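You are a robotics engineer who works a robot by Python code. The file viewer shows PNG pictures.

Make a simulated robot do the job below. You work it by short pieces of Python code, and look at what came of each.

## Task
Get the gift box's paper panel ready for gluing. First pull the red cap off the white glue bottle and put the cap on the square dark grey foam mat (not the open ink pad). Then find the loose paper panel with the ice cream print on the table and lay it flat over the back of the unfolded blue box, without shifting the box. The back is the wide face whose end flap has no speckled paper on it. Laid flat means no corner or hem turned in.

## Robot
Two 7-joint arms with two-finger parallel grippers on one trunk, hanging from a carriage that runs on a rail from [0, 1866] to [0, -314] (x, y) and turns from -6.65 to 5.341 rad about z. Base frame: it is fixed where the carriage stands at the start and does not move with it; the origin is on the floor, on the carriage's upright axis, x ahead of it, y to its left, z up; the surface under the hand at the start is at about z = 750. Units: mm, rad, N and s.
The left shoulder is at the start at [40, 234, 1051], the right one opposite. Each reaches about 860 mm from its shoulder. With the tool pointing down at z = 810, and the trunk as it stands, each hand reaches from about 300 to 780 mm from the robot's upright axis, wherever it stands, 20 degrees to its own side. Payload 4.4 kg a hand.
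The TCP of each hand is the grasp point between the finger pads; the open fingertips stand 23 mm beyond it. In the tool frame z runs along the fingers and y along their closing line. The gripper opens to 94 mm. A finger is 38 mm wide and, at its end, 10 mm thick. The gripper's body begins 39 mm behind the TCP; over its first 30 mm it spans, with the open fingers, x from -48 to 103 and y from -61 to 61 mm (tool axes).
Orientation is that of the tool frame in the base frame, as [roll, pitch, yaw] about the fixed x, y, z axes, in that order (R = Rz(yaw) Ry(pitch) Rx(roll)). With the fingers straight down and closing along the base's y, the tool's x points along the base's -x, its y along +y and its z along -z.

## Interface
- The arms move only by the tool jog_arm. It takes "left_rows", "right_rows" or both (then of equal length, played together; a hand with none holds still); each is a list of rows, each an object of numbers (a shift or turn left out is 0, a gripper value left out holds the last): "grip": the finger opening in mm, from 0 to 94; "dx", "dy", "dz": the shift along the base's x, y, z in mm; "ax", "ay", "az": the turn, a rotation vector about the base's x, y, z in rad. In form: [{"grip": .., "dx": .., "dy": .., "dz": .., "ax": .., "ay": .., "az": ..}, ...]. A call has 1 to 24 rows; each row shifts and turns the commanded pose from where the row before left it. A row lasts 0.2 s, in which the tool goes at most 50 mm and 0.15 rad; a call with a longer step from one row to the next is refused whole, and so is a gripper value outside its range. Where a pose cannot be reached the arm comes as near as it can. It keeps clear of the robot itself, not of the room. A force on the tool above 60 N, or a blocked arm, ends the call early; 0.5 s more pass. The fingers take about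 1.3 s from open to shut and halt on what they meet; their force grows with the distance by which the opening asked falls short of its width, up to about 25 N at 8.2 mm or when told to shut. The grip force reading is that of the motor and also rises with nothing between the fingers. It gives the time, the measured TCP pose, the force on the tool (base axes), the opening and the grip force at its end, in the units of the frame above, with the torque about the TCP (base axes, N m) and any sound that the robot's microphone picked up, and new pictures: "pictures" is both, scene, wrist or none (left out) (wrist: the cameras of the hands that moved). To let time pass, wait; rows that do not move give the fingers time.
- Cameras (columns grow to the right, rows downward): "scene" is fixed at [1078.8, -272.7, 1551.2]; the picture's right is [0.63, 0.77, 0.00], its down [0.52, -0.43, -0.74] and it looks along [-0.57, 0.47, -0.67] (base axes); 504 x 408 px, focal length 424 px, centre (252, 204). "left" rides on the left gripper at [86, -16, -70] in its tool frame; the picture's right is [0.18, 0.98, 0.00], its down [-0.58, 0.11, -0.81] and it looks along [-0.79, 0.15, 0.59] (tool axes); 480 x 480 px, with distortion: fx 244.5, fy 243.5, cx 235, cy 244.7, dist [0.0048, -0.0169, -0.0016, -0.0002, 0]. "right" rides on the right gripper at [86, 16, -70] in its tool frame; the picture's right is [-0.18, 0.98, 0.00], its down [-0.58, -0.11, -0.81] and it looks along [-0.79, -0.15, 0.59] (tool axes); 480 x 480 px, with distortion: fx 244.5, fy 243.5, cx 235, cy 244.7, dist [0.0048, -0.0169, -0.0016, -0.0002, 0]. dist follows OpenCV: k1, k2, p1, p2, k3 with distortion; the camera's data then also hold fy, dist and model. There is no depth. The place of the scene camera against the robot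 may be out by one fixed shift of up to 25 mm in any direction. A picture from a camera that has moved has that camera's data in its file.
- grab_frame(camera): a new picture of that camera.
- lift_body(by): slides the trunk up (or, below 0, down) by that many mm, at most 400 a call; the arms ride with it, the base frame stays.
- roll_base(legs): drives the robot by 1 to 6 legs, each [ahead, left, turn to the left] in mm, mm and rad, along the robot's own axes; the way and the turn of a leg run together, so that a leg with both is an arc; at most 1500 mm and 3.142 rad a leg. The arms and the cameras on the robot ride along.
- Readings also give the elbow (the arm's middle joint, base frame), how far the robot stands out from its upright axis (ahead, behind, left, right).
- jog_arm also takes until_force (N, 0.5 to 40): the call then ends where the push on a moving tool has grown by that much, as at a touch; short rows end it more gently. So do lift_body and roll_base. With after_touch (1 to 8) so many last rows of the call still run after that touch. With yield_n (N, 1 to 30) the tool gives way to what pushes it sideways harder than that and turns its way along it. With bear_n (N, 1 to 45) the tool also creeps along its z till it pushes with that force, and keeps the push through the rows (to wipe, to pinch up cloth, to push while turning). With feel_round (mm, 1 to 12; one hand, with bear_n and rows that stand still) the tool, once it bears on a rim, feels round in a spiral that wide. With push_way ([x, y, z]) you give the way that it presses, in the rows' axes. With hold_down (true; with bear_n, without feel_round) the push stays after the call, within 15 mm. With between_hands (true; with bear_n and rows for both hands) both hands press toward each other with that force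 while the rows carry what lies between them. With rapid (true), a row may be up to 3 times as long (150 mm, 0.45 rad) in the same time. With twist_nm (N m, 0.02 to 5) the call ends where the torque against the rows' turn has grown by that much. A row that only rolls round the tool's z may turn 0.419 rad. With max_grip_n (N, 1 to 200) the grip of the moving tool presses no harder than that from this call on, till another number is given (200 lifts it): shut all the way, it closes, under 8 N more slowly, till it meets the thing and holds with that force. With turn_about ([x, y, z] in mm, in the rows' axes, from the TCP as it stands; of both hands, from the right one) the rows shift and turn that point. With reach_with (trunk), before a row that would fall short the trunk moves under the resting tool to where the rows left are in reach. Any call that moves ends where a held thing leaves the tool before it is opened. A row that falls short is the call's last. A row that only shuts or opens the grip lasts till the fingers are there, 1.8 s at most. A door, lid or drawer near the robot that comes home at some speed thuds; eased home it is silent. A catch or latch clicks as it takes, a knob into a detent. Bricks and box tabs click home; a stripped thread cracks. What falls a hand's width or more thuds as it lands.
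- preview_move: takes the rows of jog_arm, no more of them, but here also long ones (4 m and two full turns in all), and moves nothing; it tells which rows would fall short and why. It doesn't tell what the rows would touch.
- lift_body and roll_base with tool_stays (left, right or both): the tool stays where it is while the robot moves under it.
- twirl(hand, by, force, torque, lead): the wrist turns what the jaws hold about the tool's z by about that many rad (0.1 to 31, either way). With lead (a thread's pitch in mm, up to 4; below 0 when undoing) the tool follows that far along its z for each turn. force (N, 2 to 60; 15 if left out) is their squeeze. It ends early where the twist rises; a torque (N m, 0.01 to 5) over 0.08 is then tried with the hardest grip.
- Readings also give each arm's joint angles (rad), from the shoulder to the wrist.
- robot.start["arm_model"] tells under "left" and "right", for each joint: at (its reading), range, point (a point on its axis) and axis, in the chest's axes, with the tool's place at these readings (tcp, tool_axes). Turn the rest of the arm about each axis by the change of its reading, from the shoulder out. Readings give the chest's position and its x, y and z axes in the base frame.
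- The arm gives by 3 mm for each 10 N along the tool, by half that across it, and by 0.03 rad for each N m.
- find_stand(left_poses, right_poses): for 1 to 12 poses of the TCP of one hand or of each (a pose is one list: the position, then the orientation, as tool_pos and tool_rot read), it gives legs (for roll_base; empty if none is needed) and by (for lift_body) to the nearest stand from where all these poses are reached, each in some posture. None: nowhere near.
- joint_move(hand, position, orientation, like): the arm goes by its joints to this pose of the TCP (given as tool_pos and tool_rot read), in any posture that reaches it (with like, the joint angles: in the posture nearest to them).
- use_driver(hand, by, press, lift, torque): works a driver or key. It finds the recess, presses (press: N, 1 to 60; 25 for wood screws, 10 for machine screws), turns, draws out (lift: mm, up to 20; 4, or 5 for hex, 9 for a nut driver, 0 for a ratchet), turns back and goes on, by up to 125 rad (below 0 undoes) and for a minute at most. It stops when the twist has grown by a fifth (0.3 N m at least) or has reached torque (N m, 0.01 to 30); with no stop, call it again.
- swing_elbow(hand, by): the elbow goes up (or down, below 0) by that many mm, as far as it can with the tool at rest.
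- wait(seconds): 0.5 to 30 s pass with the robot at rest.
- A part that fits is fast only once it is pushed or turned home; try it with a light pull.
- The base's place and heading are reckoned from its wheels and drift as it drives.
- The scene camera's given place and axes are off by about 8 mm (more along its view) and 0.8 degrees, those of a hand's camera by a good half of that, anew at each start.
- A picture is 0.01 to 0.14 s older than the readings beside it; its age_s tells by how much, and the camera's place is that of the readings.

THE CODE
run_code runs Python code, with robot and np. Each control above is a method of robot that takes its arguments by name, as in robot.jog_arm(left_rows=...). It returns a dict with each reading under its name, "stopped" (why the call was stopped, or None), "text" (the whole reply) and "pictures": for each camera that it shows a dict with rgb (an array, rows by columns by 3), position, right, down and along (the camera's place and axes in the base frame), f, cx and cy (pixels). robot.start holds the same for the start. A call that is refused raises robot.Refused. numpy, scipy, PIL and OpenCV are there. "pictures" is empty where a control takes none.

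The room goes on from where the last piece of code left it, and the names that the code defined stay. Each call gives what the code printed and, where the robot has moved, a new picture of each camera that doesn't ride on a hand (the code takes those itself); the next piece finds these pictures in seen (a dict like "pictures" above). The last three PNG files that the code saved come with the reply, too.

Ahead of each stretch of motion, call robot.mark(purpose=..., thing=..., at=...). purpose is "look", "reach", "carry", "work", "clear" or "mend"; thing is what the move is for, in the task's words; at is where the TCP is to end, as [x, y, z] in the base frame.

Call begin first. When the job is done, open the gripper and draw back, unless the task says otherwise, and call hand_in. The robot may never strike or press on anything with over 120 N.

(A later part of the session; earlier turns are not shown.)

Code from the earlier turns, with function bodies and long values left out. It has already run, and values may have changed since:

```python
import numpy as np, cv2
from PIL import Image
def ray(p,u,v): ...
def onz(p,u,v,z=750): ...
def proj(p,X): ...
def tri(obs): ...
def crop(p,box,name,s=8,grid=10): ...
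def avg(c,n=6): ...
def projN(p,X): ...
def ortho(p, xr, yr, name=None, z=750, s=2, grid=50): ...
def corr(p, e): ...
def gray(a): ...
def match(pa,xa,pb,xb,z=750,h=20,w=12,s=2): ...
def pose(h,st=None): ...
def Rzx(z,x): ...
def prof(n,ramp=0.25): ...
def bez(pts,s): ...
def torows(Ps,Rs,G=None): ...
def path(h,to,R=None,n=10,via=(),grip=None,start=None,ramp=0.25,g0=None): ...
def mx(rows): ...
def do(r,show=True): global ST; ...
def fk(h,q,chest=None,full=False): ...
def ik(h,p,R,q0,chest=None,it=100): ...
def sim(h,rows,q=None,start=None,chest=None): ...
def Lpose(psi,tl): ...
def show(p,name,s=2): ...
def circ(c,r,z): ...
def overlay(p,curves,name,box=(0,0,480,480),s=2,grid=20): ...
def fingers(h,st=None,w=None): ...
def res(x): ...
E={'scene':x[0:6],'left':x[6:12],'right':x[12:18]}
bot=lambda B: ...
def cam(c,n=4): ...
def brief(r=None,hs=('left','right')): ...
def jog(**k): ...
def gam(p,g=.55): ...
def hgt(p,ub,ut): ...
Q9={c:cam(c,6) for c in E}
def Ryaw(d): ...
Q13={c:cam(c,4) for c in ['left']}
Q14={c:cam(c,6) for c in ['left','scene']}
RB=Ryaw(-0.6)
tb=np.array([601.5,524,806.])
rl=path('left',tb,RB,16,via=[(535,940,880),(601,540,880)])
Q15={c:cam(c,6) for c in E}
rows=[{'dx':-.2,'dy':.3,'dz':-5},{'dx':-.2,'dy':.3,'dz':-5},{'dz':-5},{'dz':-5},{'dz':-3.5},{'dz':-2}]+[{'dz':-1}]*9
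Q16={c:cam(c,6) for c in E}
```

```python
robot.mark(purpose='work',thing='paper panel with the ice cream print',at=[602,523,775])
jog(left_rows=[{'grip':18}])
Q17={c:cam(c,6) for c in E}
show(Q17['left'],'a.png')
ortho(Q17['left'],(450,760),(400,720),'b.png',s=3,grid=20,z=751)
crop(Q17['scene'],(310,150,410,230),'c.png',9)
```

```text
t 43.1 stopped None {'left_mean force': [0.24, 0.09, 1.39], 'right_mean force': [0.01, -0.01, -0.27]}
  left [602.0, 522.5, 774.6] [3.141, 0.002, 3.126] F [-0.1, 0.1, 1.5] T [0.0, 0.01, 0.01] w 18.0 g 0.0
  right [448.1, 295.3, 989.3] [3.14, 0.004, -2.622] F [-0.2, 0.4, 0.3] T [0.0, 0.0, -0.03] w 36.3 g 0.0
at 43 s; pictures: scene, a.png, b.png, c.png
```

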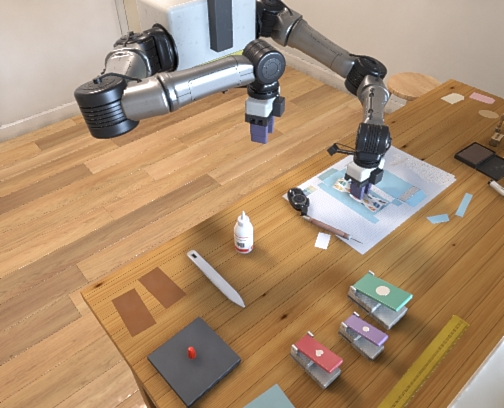

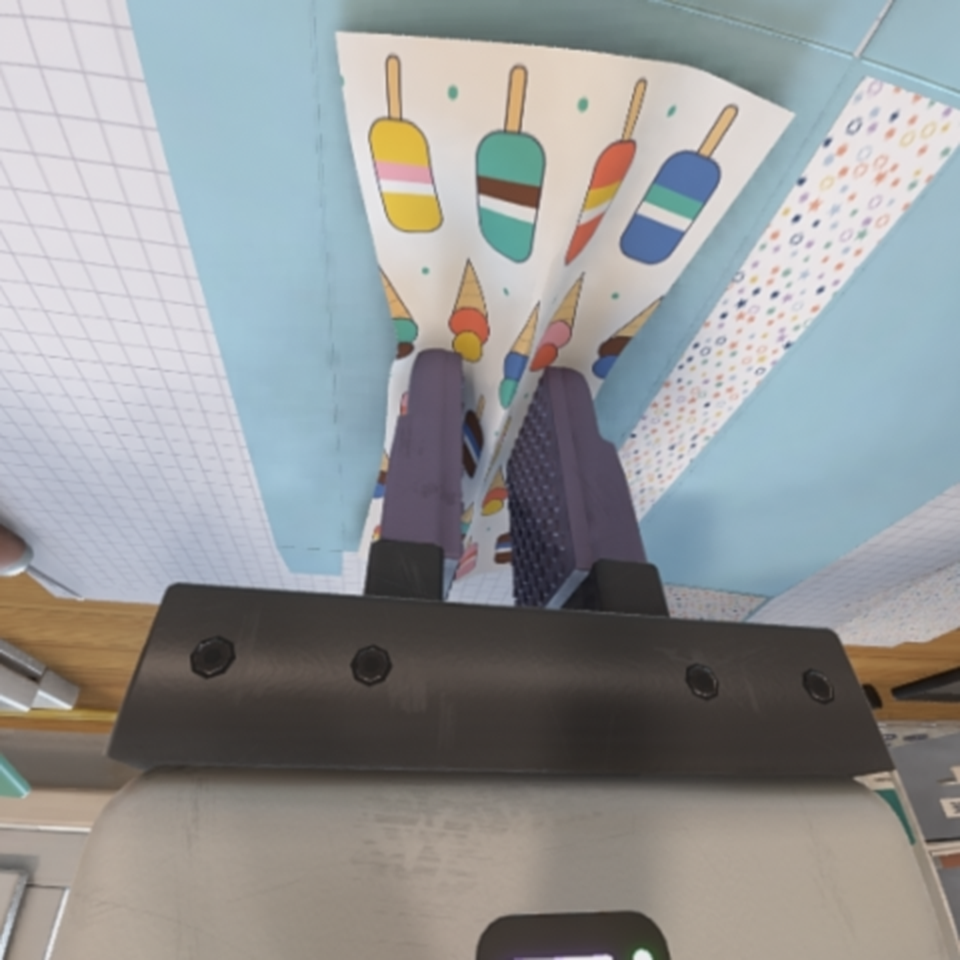

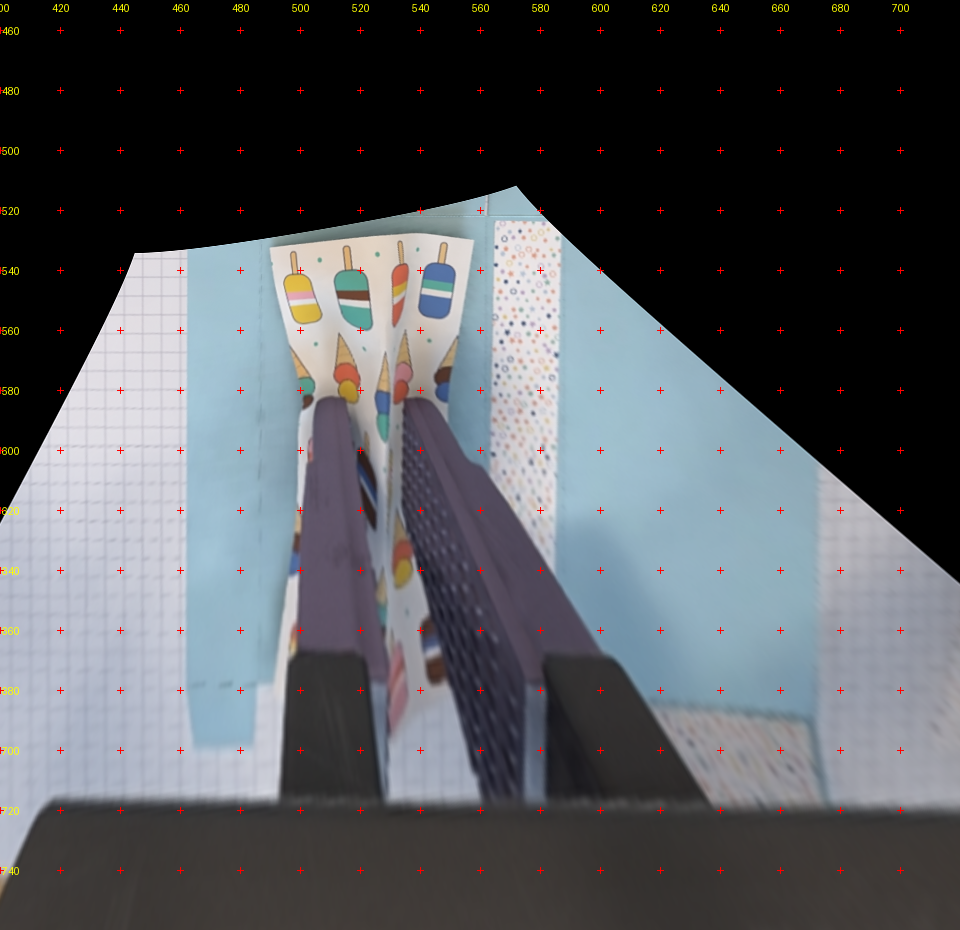

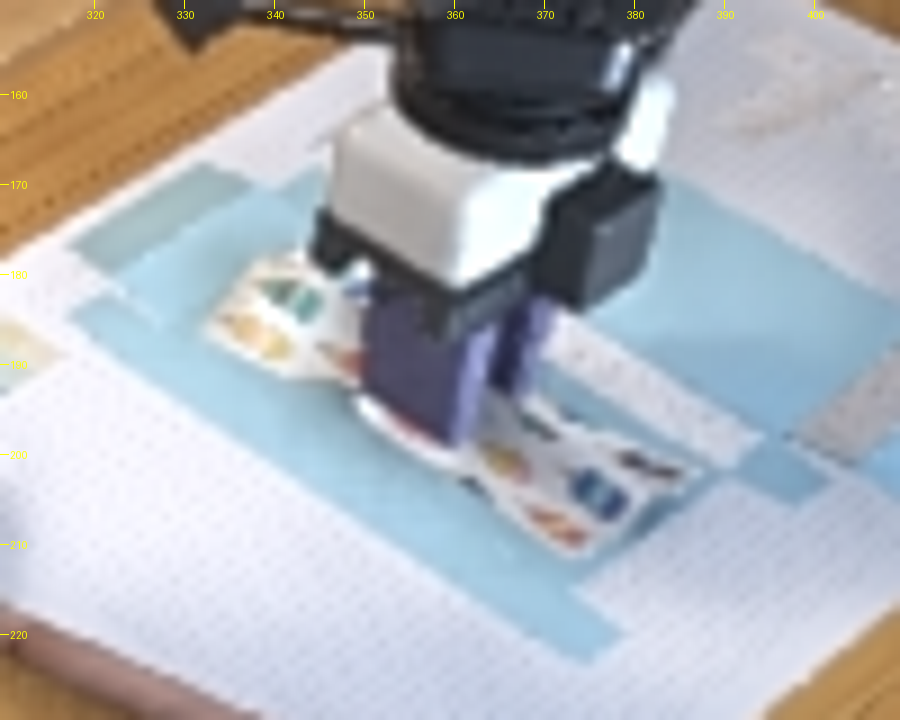

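```python
jog(left_rows=[{'grip':41}])
Q18={c:cam(c,6) for c in E}
show(Q18['left'],'a.png')
ortho(Q18['left'],(490,720),(440,620),'b.png',s=4,grid=20,z=750.5)
crop(Q18['scene'],(310,150,410,230),'c.png',9)
```

```text
t 43.9 stopped None {'left_mean force': [-0.03, -0.36, 0.57], 'right_mean force': [0.08, 0.15, -0.45]}
  left [602.0, 522.5, 774.7] [3.141, 0.002, 3.126] F [0.5, -0.1, 1.5] T [0.0, 0.02, -0.06] w 40.7 g 0.1
  right [448.1, 295.3, 989.3] [3.14, 0.004, -2.622] F [-0.1, 0.9, 1.1] T [-0.01, 0.02, -0.04] w 36.3 g 0.1
at 44 s; pictures: scene, a.png, b.png, c.png
```

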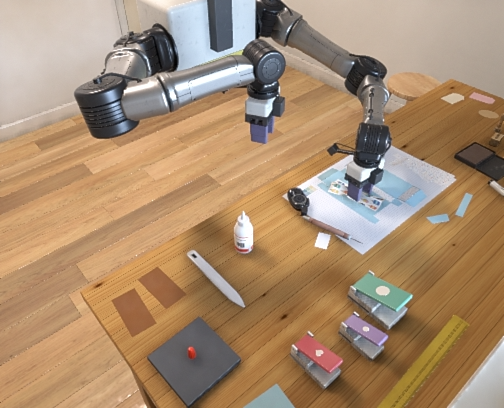

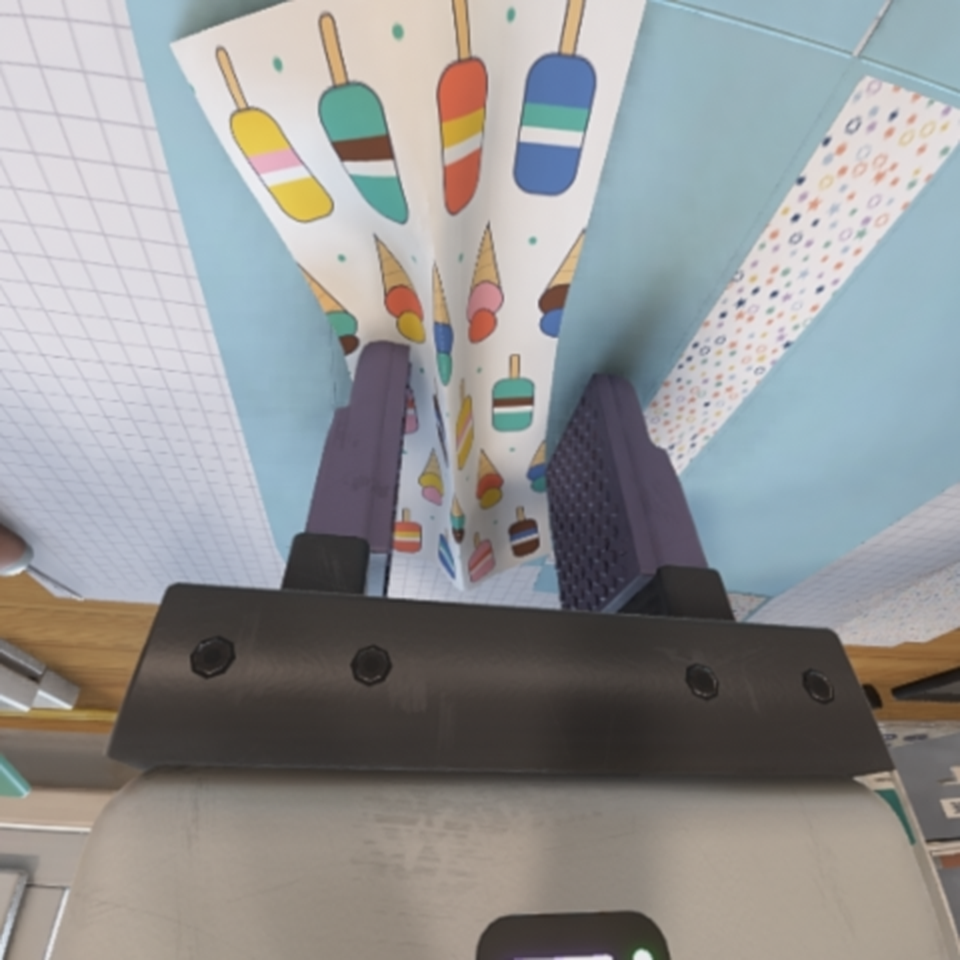

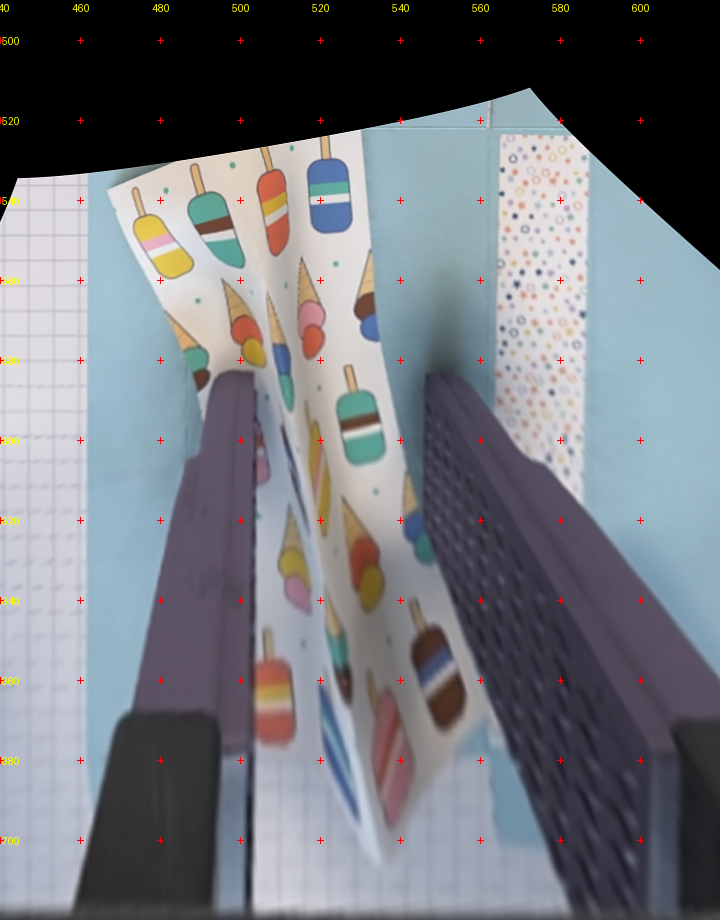

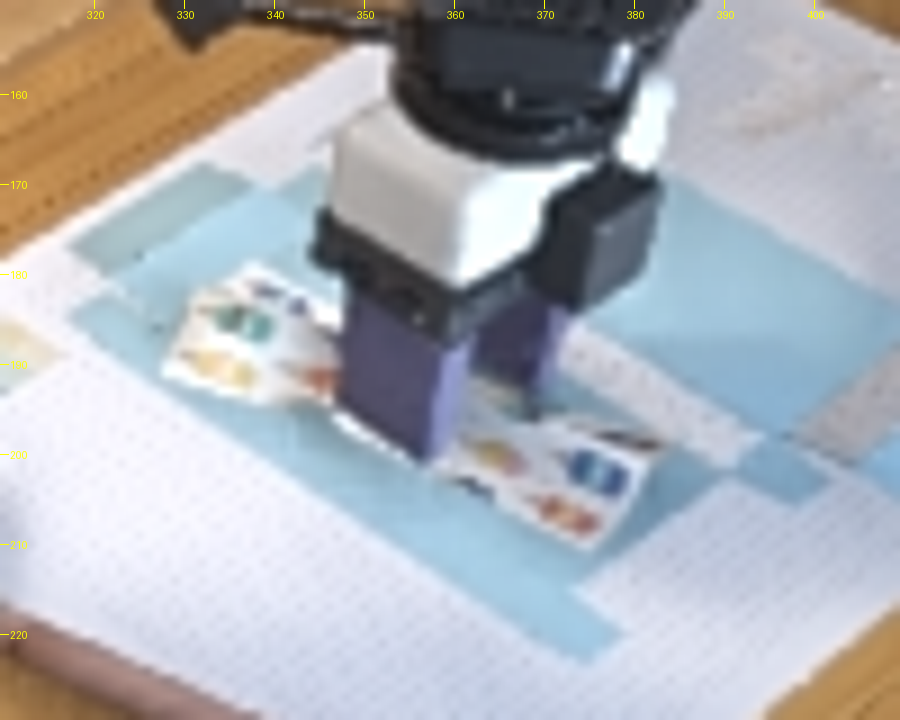

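```python
Q19={c:cam(c,8) for c in E}
print(np.abs(Q19['left']['rgb'].astype(float)-Q18['left']['rgb']).mean())
crop(Q19['right'],(290,120,440,270),'a.png',7)
crop(Q19['left'],(130,120,340,320),'b.png',5)
crop(Q17['left'],(130,120,340,320),'c.png',5)
```

```text
4.078233506944445
at 44 s; pictures: a.png, b.png, c.png
```

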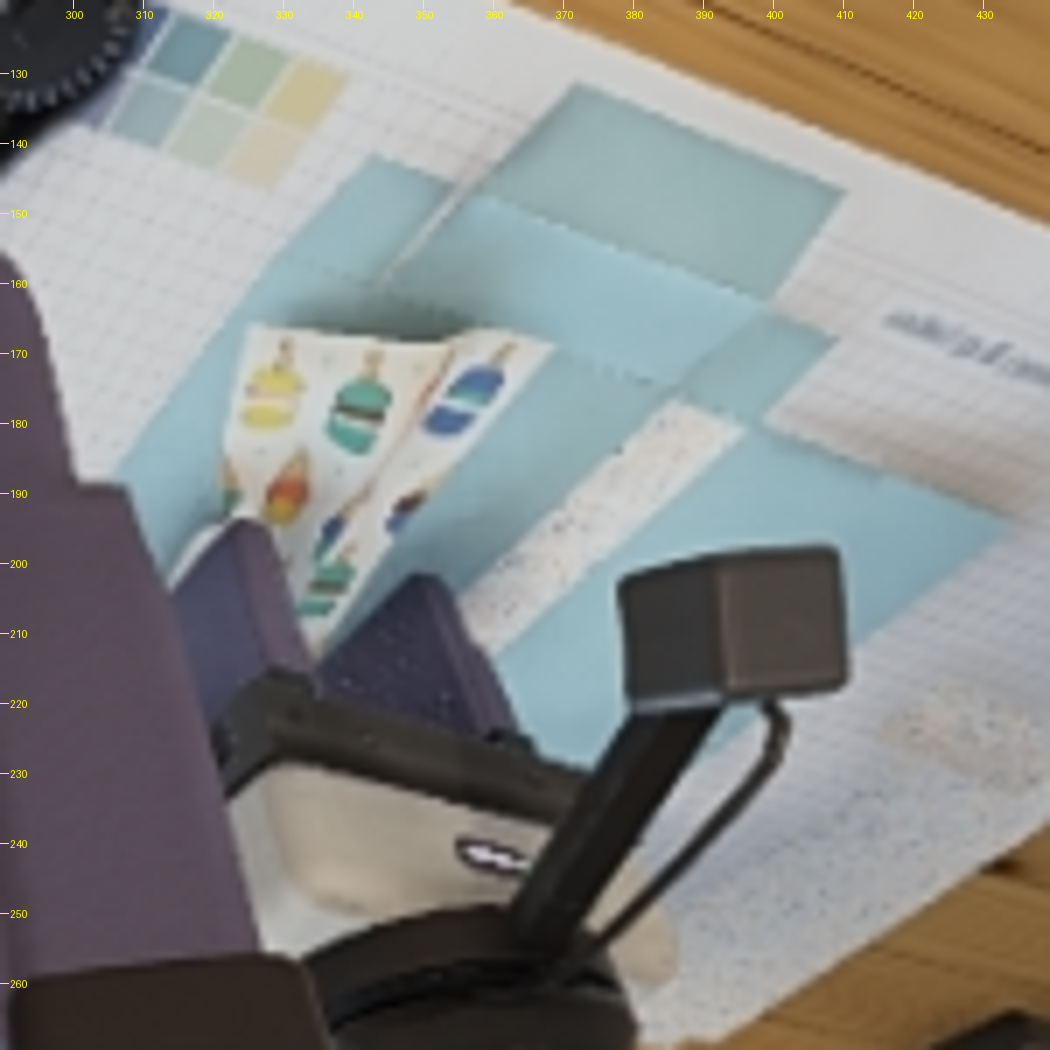

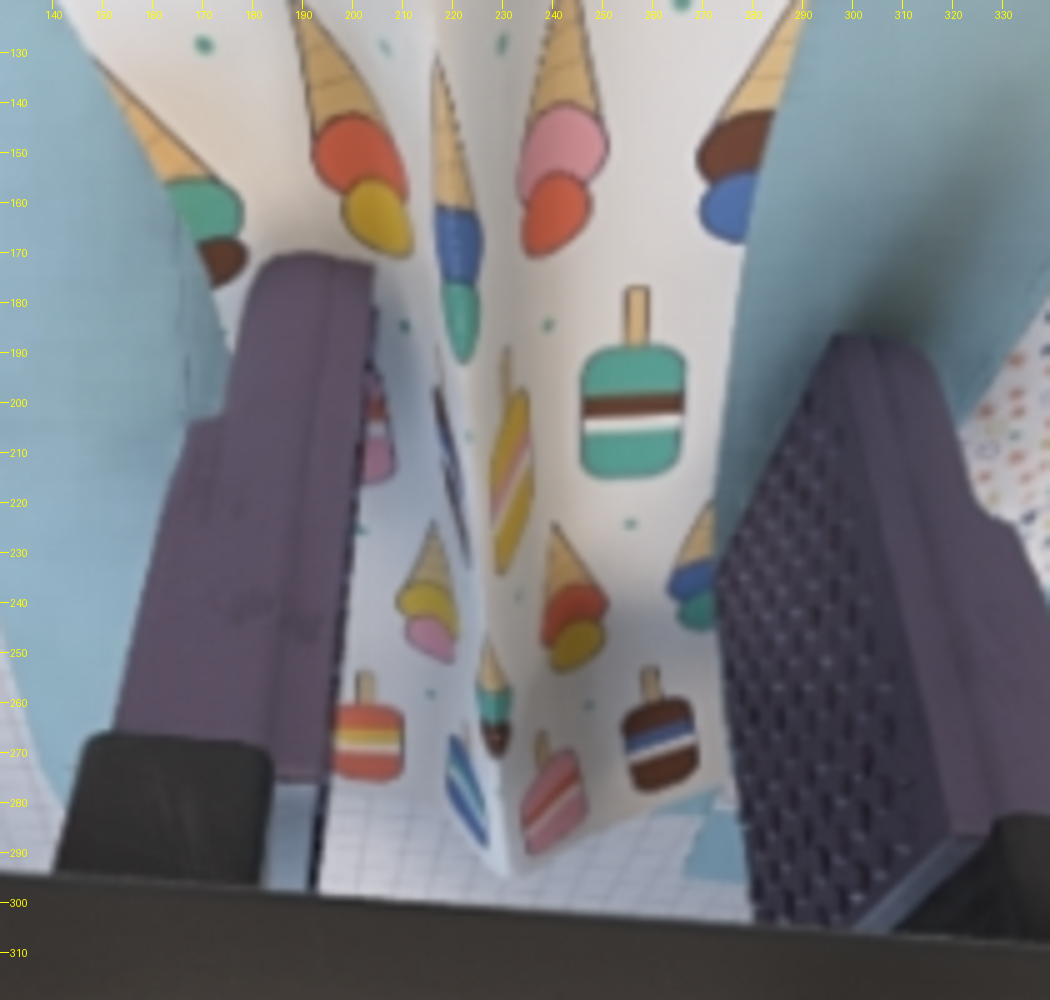

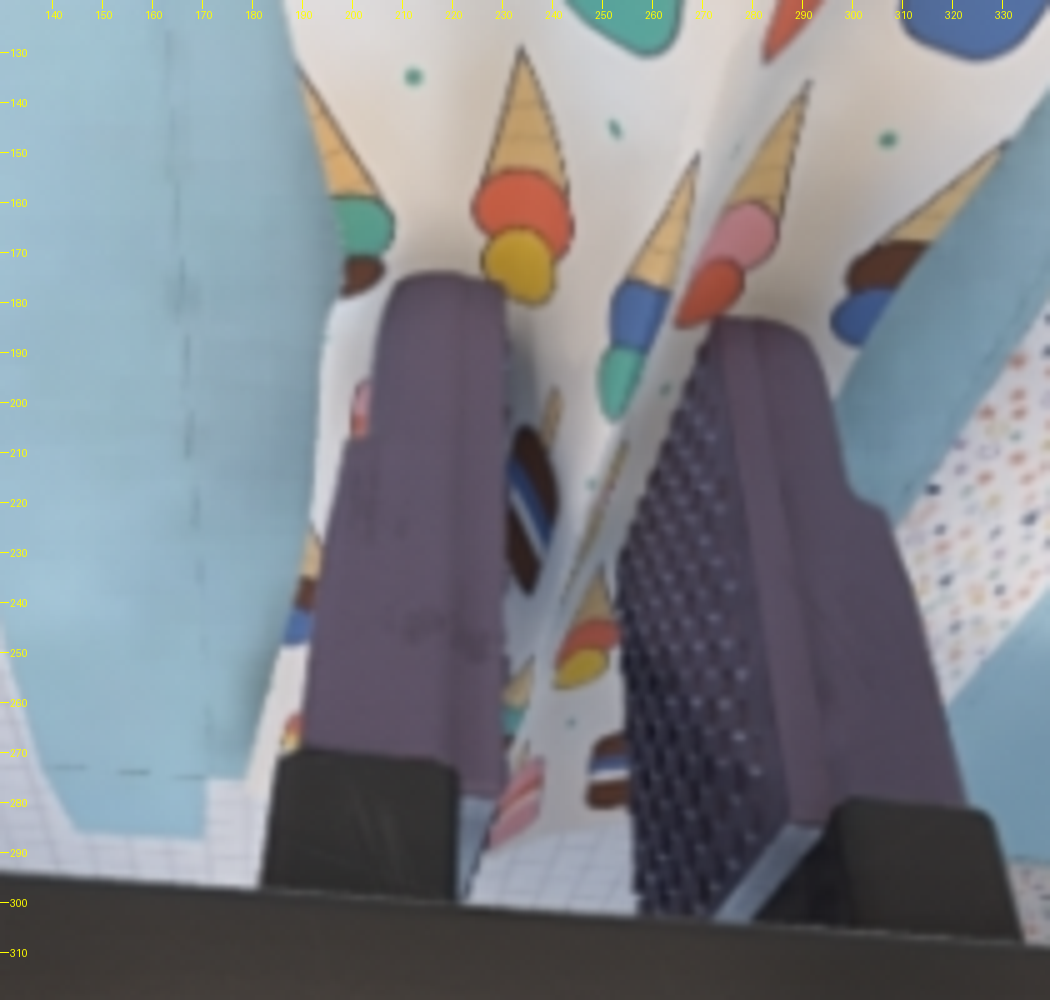

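```python
do(robot.wait(seconds=2),False);brief()
Q20={c:cam(c,8) for c in E}
def flow(a,b):
    return cv2.calcOpticalFlowFarneback(cv2.cvtColor(a,cv2.COLOR_RGB2GRAY),cv2.cvtColor(b,cv2.COLOR_RGB2GRAY),None,.5,3,15,5,5,1.1,0)
f=flow(Q19['left']['rgb'],Q20['left']['rgb'])
for u in[(140,80),(278,62),(256,201),(261,268),(240,280),(203,268),(400,120),(231,70),(222,180)]:print(u,f[u[1],u[0]].round(2))
crop(Q20['left'],(130,120,340,320),'b.png',5)
```

```text
t 45.9 stopped None {'left_mean force': [-0.15, 0.12, 0.63], 'right_mean force': [0.16, -0.1, 0.07]}
  left [602.0, 522.6, 774.7] [3.141, 0.002, 3.126] F [-0.6, -0.4, -0.2] T [0.0, 0.01, 0.0] w 40.7 g 0.0
  right [448.0, 295.3, 989.3] [3.14, 0.004, -2.622] F [0.0, 1.2, 0.5] T [-0.02, 0.01, 0.01] w 36.3 g 0.1
(140, 80) [ 0. -0.]
(278, 62) [-0.11 -0.02]
(256, 201) [-0.03  0.  ]
(261, 268) [-0.01  0.01]
(240, 280) [ 0.01 -0.  ]
(203, 268) [0.01 0.02]
(400, 120) [-0.01  0.  ]
(231, 70) [-0.   -0.02]
(222, 180) [-0.01 -0.04]
at 46 s; pictures: scene, b.png
```

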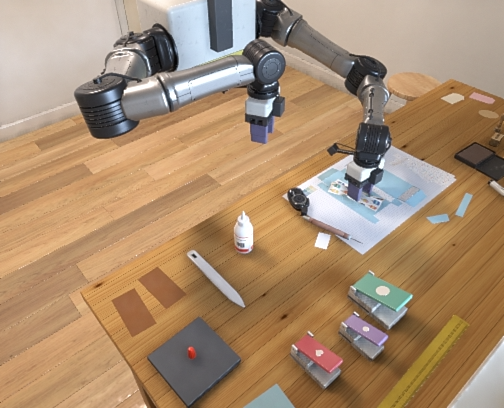

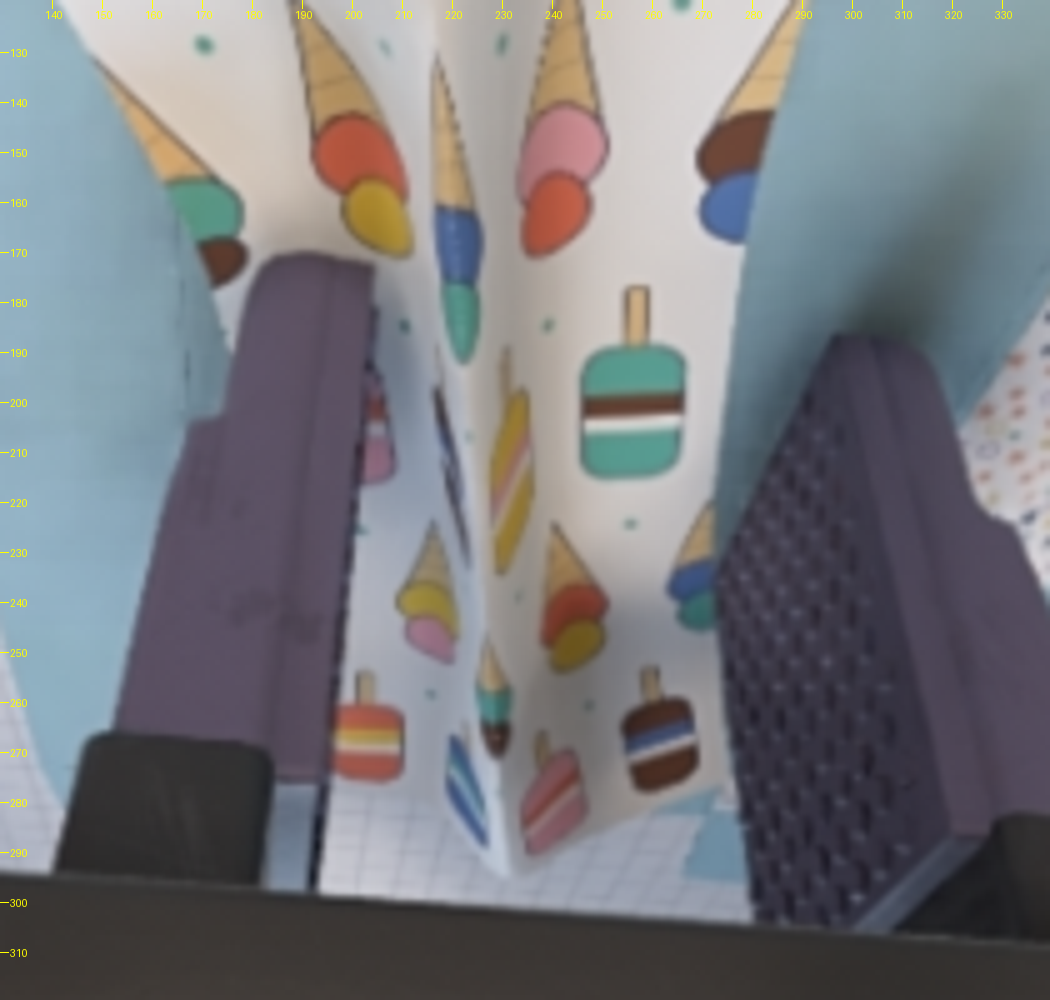

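```python
robot.mark(purpose='mend',thing='paper panel with the ice cream print',at=[602,523,779])
jog(left_rows=[{'dz':2.5},{'dz':2},{'grip':22}])
def look3(n=6):
    Q={c:cam(c,n) for c in E}
    show(Q['left'],'a.png')
    ortho(Q['left'],(490,720),(440,620),'b.png',s=4,grid=20,z=750.5)
    crop(Q['scene'],(310,150,410,230),'c1.png',7);crop(Q['right'],(290,130,410,242),'c2.png',5)
    im=Image.new('RGB',(1300,560));im.paste(Image.open('c1.png'),(0,0));im.paste(Image.open('c2.png'),(700,0))
    Image.open('a.png').copy().save('a.png');Image.open('b.png').copy().save('b.png');im.save('c.png')
    return Q
Q21=look3()
```

```text
t 47.4 stopped None {}
  left [601.5, 523.0, 778.5] [3.141, 0.002, 3.126] F [-0.7, 0.3, -0.4] T [0.02, 0.03, -0.01] w 23.7 g 0.1
  right [448.0, 295.3, 989.2] [3.14, 0.004, -2.622] F [-0.1, 0.2, 0.7] T [0.0, 0.02, -0.01] w 36.3 g 0.1
at 48 s; pictures: scene, a.png, b.png, c.png
```

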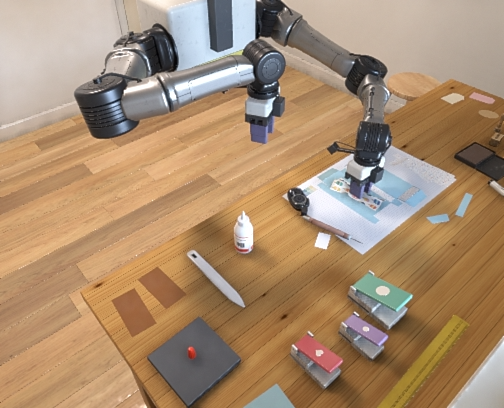

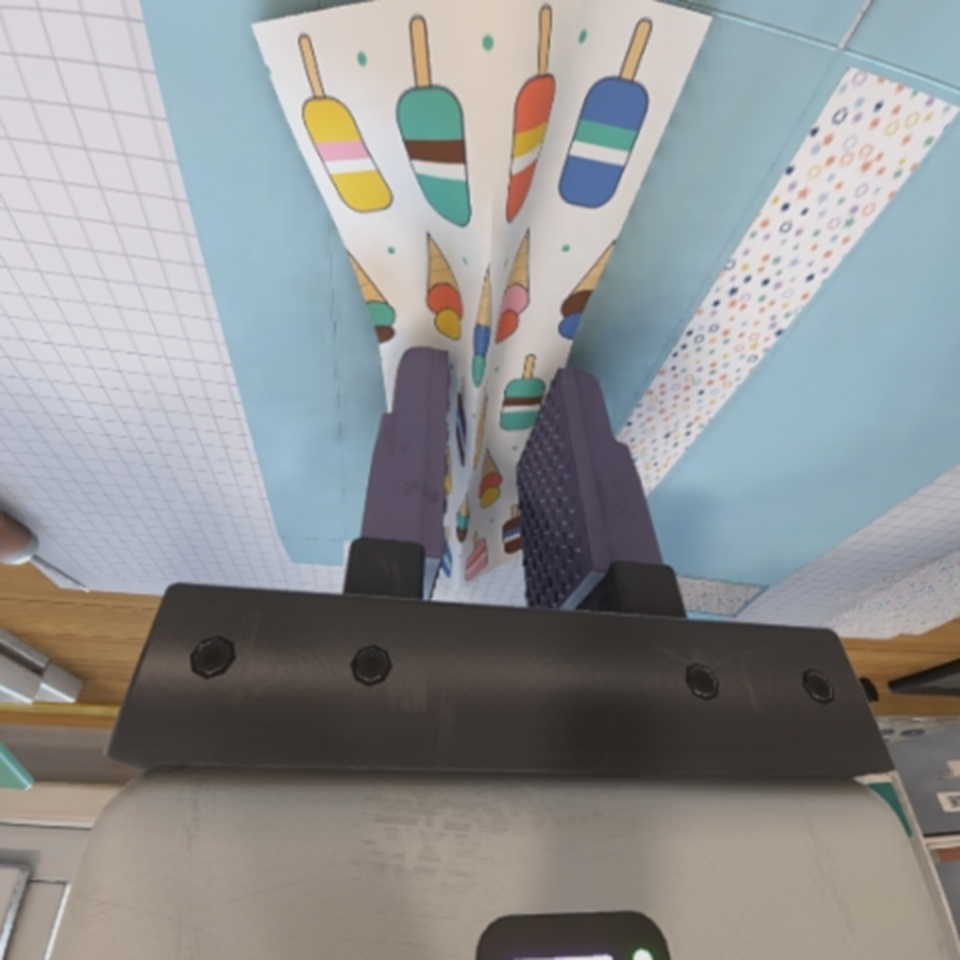

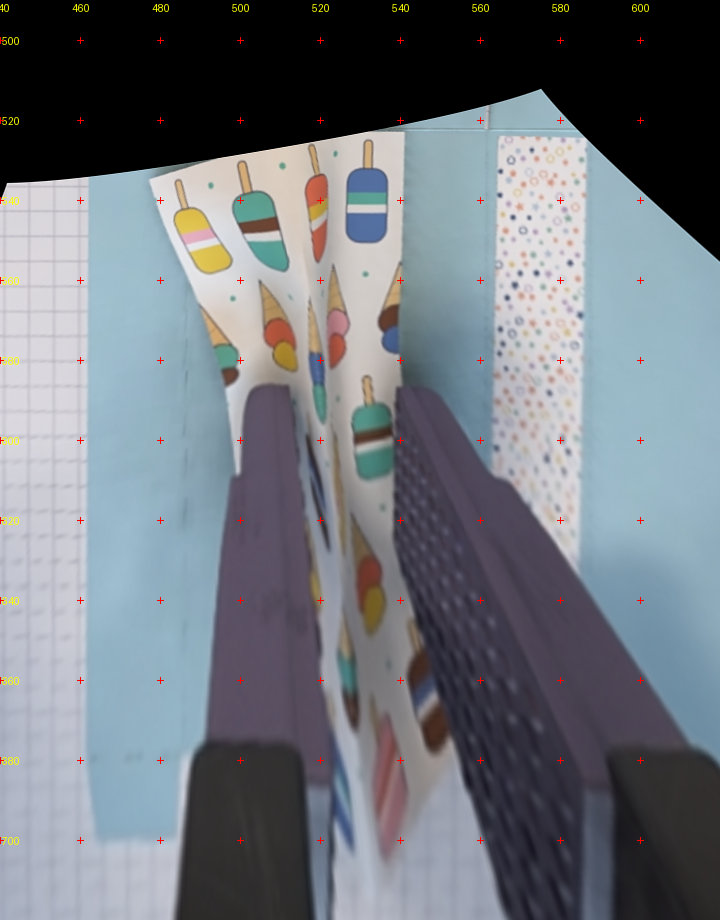

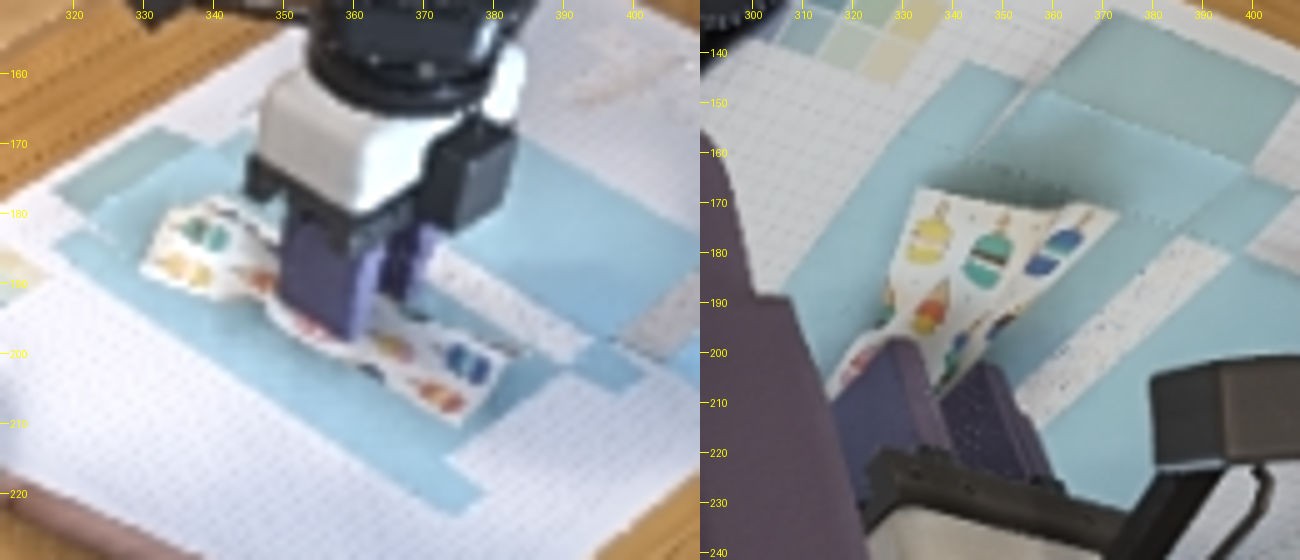

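```python
jog(left_rows=[{'grip':6}])
Q22=look3()
```

```text
t 48.9 stopped None {'left_mean force': [0.04, 0.2, 0.39], 'right_mean force': [0.08, 0.12, -0.15]}
  left [601.6, 523.0, 778.7] [3.141, 0.002, 3.126] F [-0.3, -0.6, 0.3] T [0.02, 0.0, -0.04] w 5.5 g 0.3
  right [448.0, 295.3, 989.2] [3.14, 0.004, -2.622] F [0.0, -0.6, -0.8] T [-0.02, -0.04, 0.0] w 36.3 g 0.2
at 49 s; pictures: scene, a.png, b.png, c.png
```

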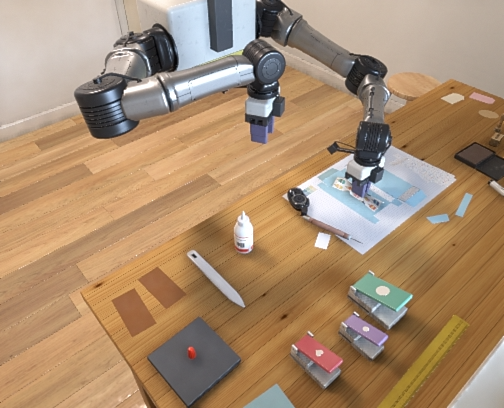

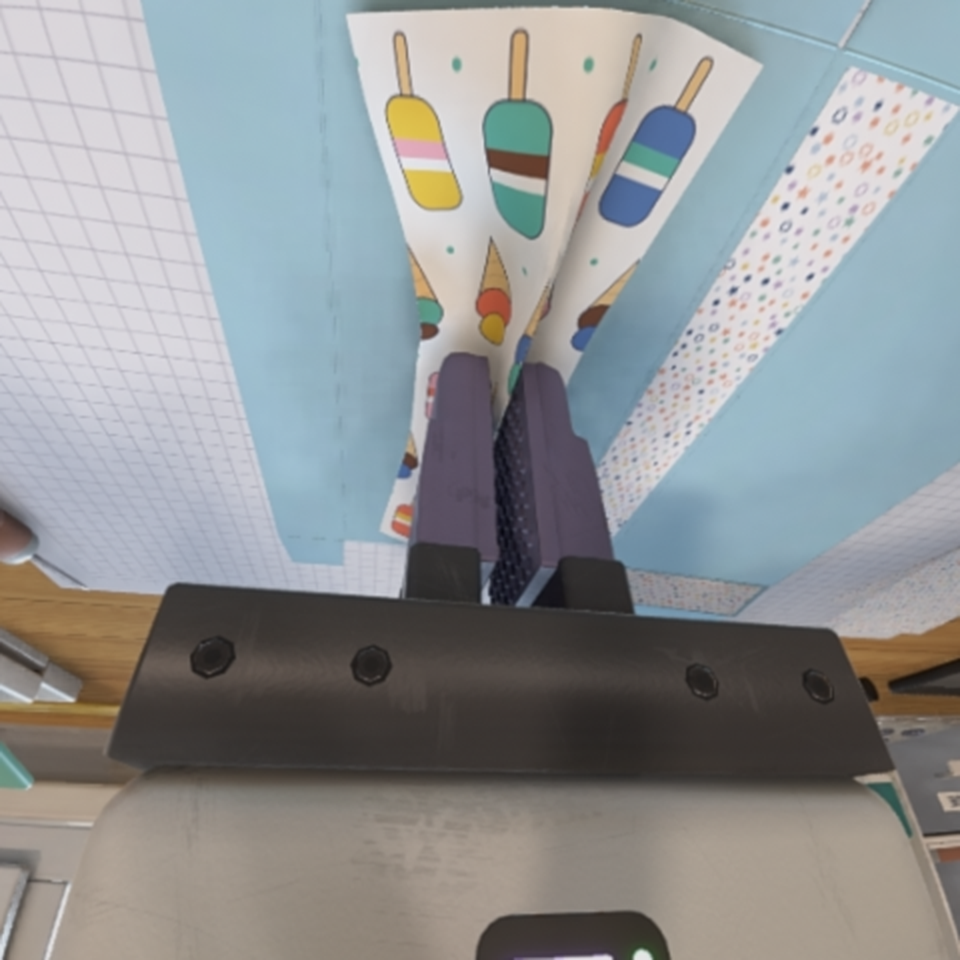

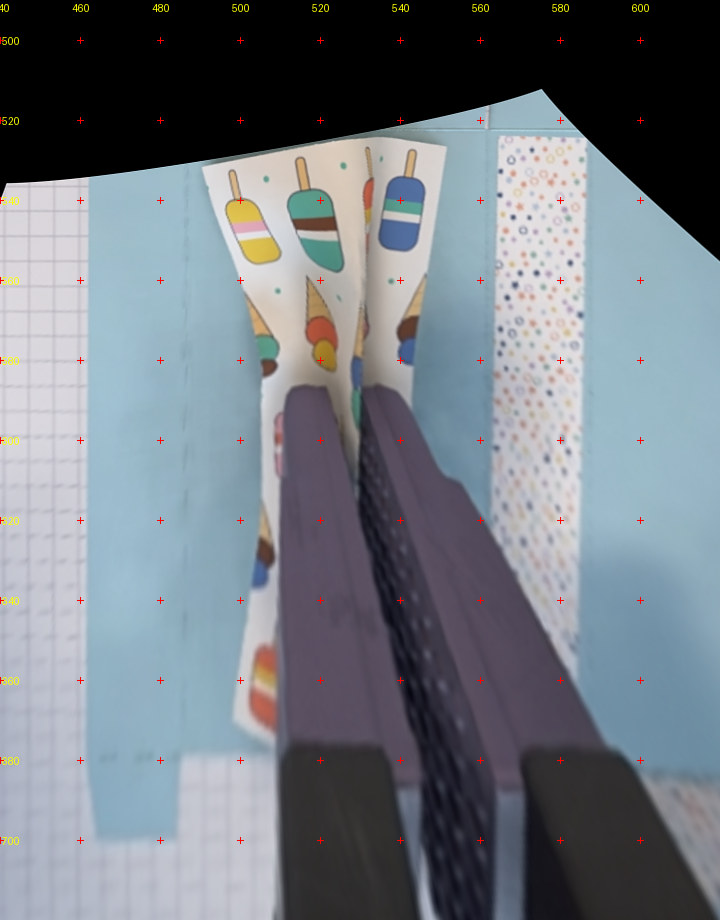

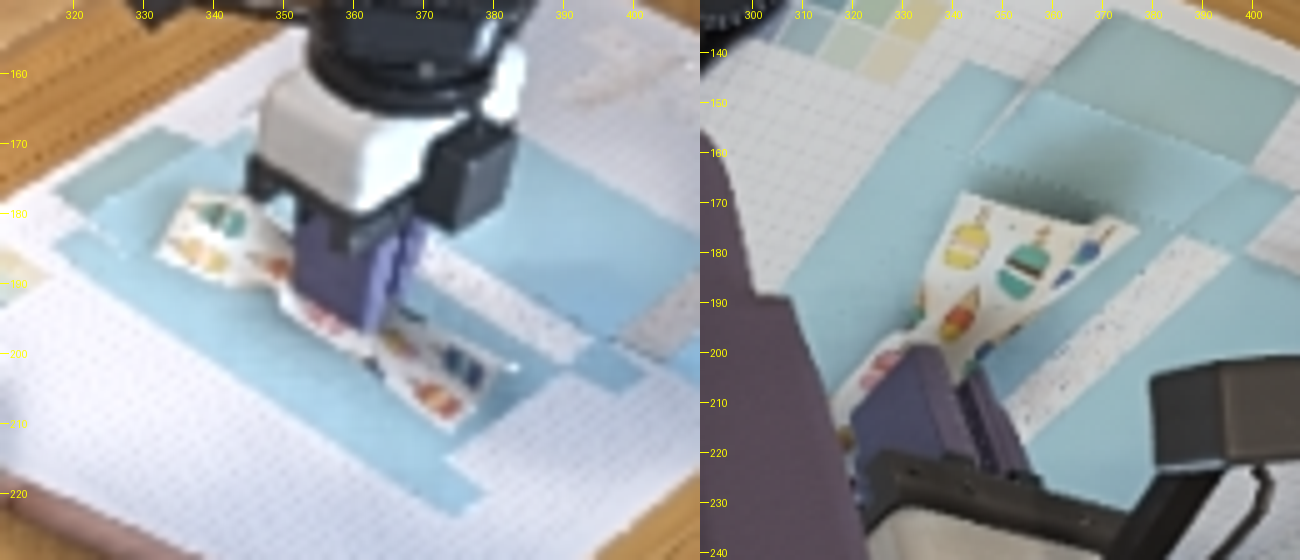

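```python
robot.mark(purpose='work',thing='paper panel with the ice cream print',at=[602,523,774])
jog(left_rows=[{'dz':-1.5,'grip':9.5},{'dz':0},{'dz':0},{'dz':0},{'dz':0},{'grip':18},{'grip':28}],bear_n=6)
Q23=look3()
```

```text
t 51.1 stopped None {'left_mean force': [-0.63, 0.3, 5.19], 'right_mean force': [-0.14, 0.02, -0.03]}
  left [601.5, 522.8, 774.3] [3.141, 0.001, 3.124] F [0.0, 1.3, 6.4] T [0.04, 0.02, 0.02] w 28.1 g 0.0
  right [448.4, 295.5, 989.5] [3.14, 0.004, -2.622] F [0.1, 0.1, 0.0] T [-0.03, 0.02, 0.0] w 36.3 g 0.0
at 51 s; pictures: scene, a.png, b.png, c.png
```

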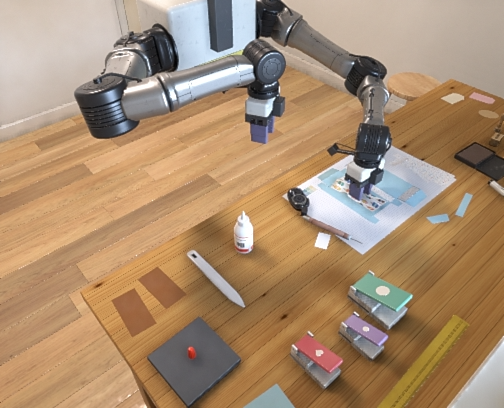

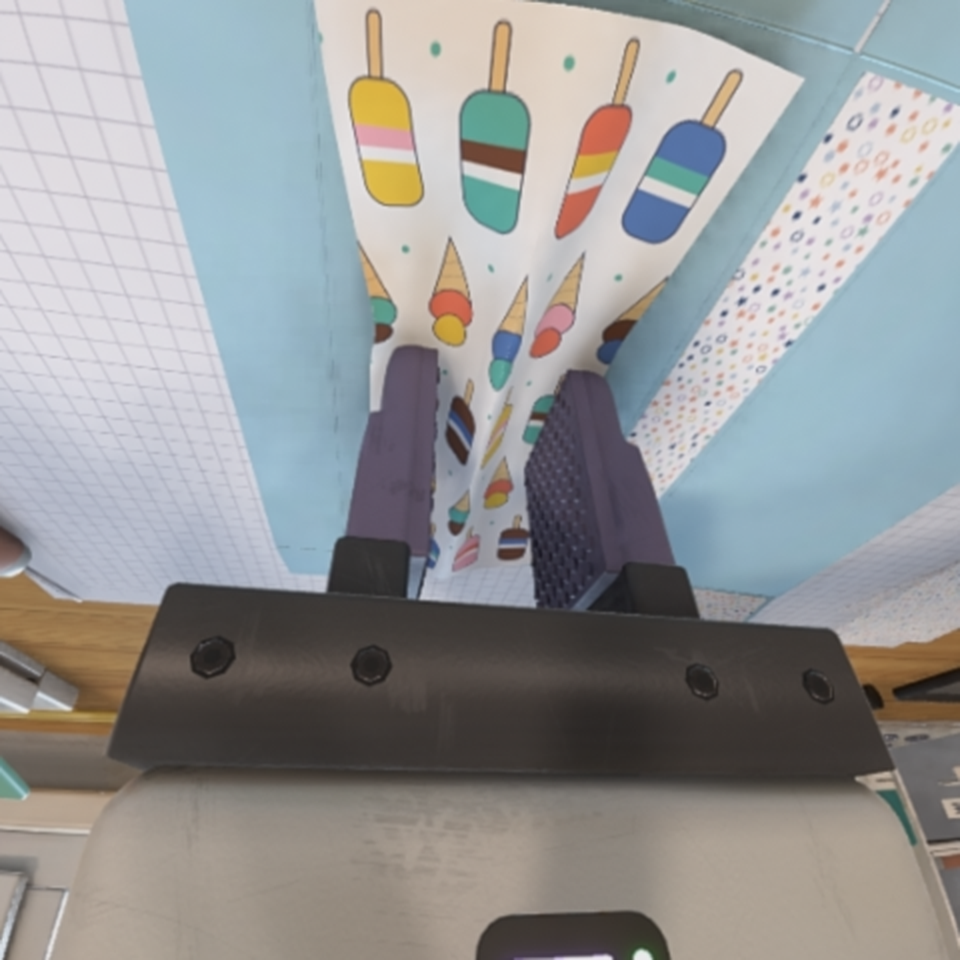

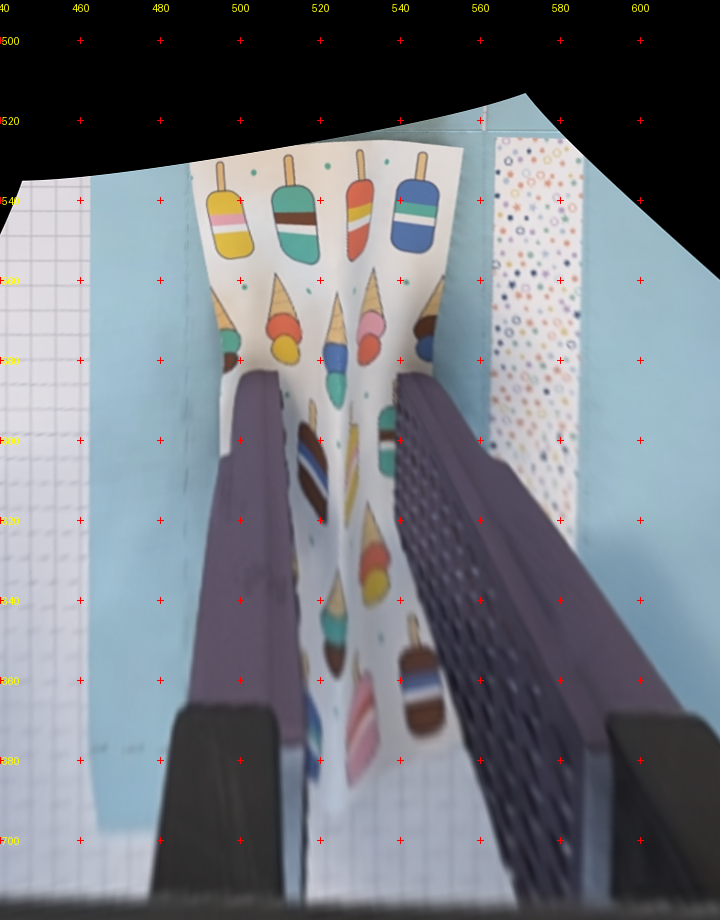

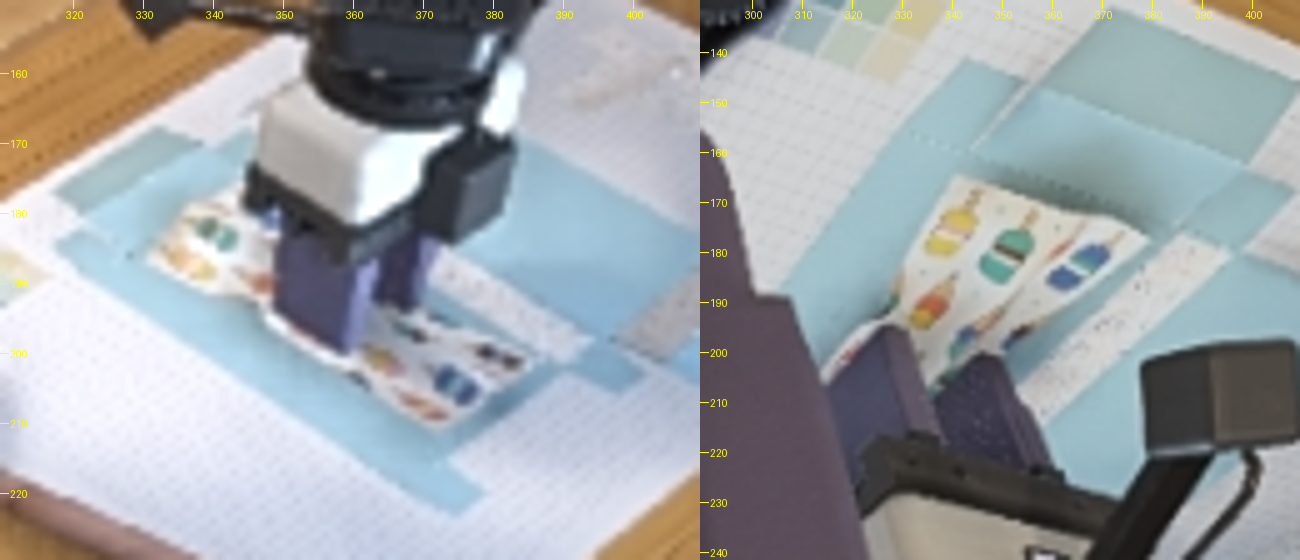

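```python
jog(left_rows=[{'grip':37},{'grip':46},{'dz':0}],bear_n=6)
Q24=look3()
```

```text
t 52.5 stopped None {'left_mean force': [-0.22, 0.06, 5.98], 'right_mean force': [-0.38, 0.13, -0.08]}
  left [602.1, 522.4, 775.5] [-3.14, 0.002, 3.124] F [-0.9, 0.2, 6.3] T [0.05, 0.1, 0.0] w 44.8 g 0.1
  right [448.4, 295.3, 989.4] [3.14, 0.004, -2.622] F [-0.1, 0.4, 1.6] T [0.03, 0.03, 0.03] w 36.3 g 0.1
at 53 s; pictures: scene, a.png, b.png, c.png
```

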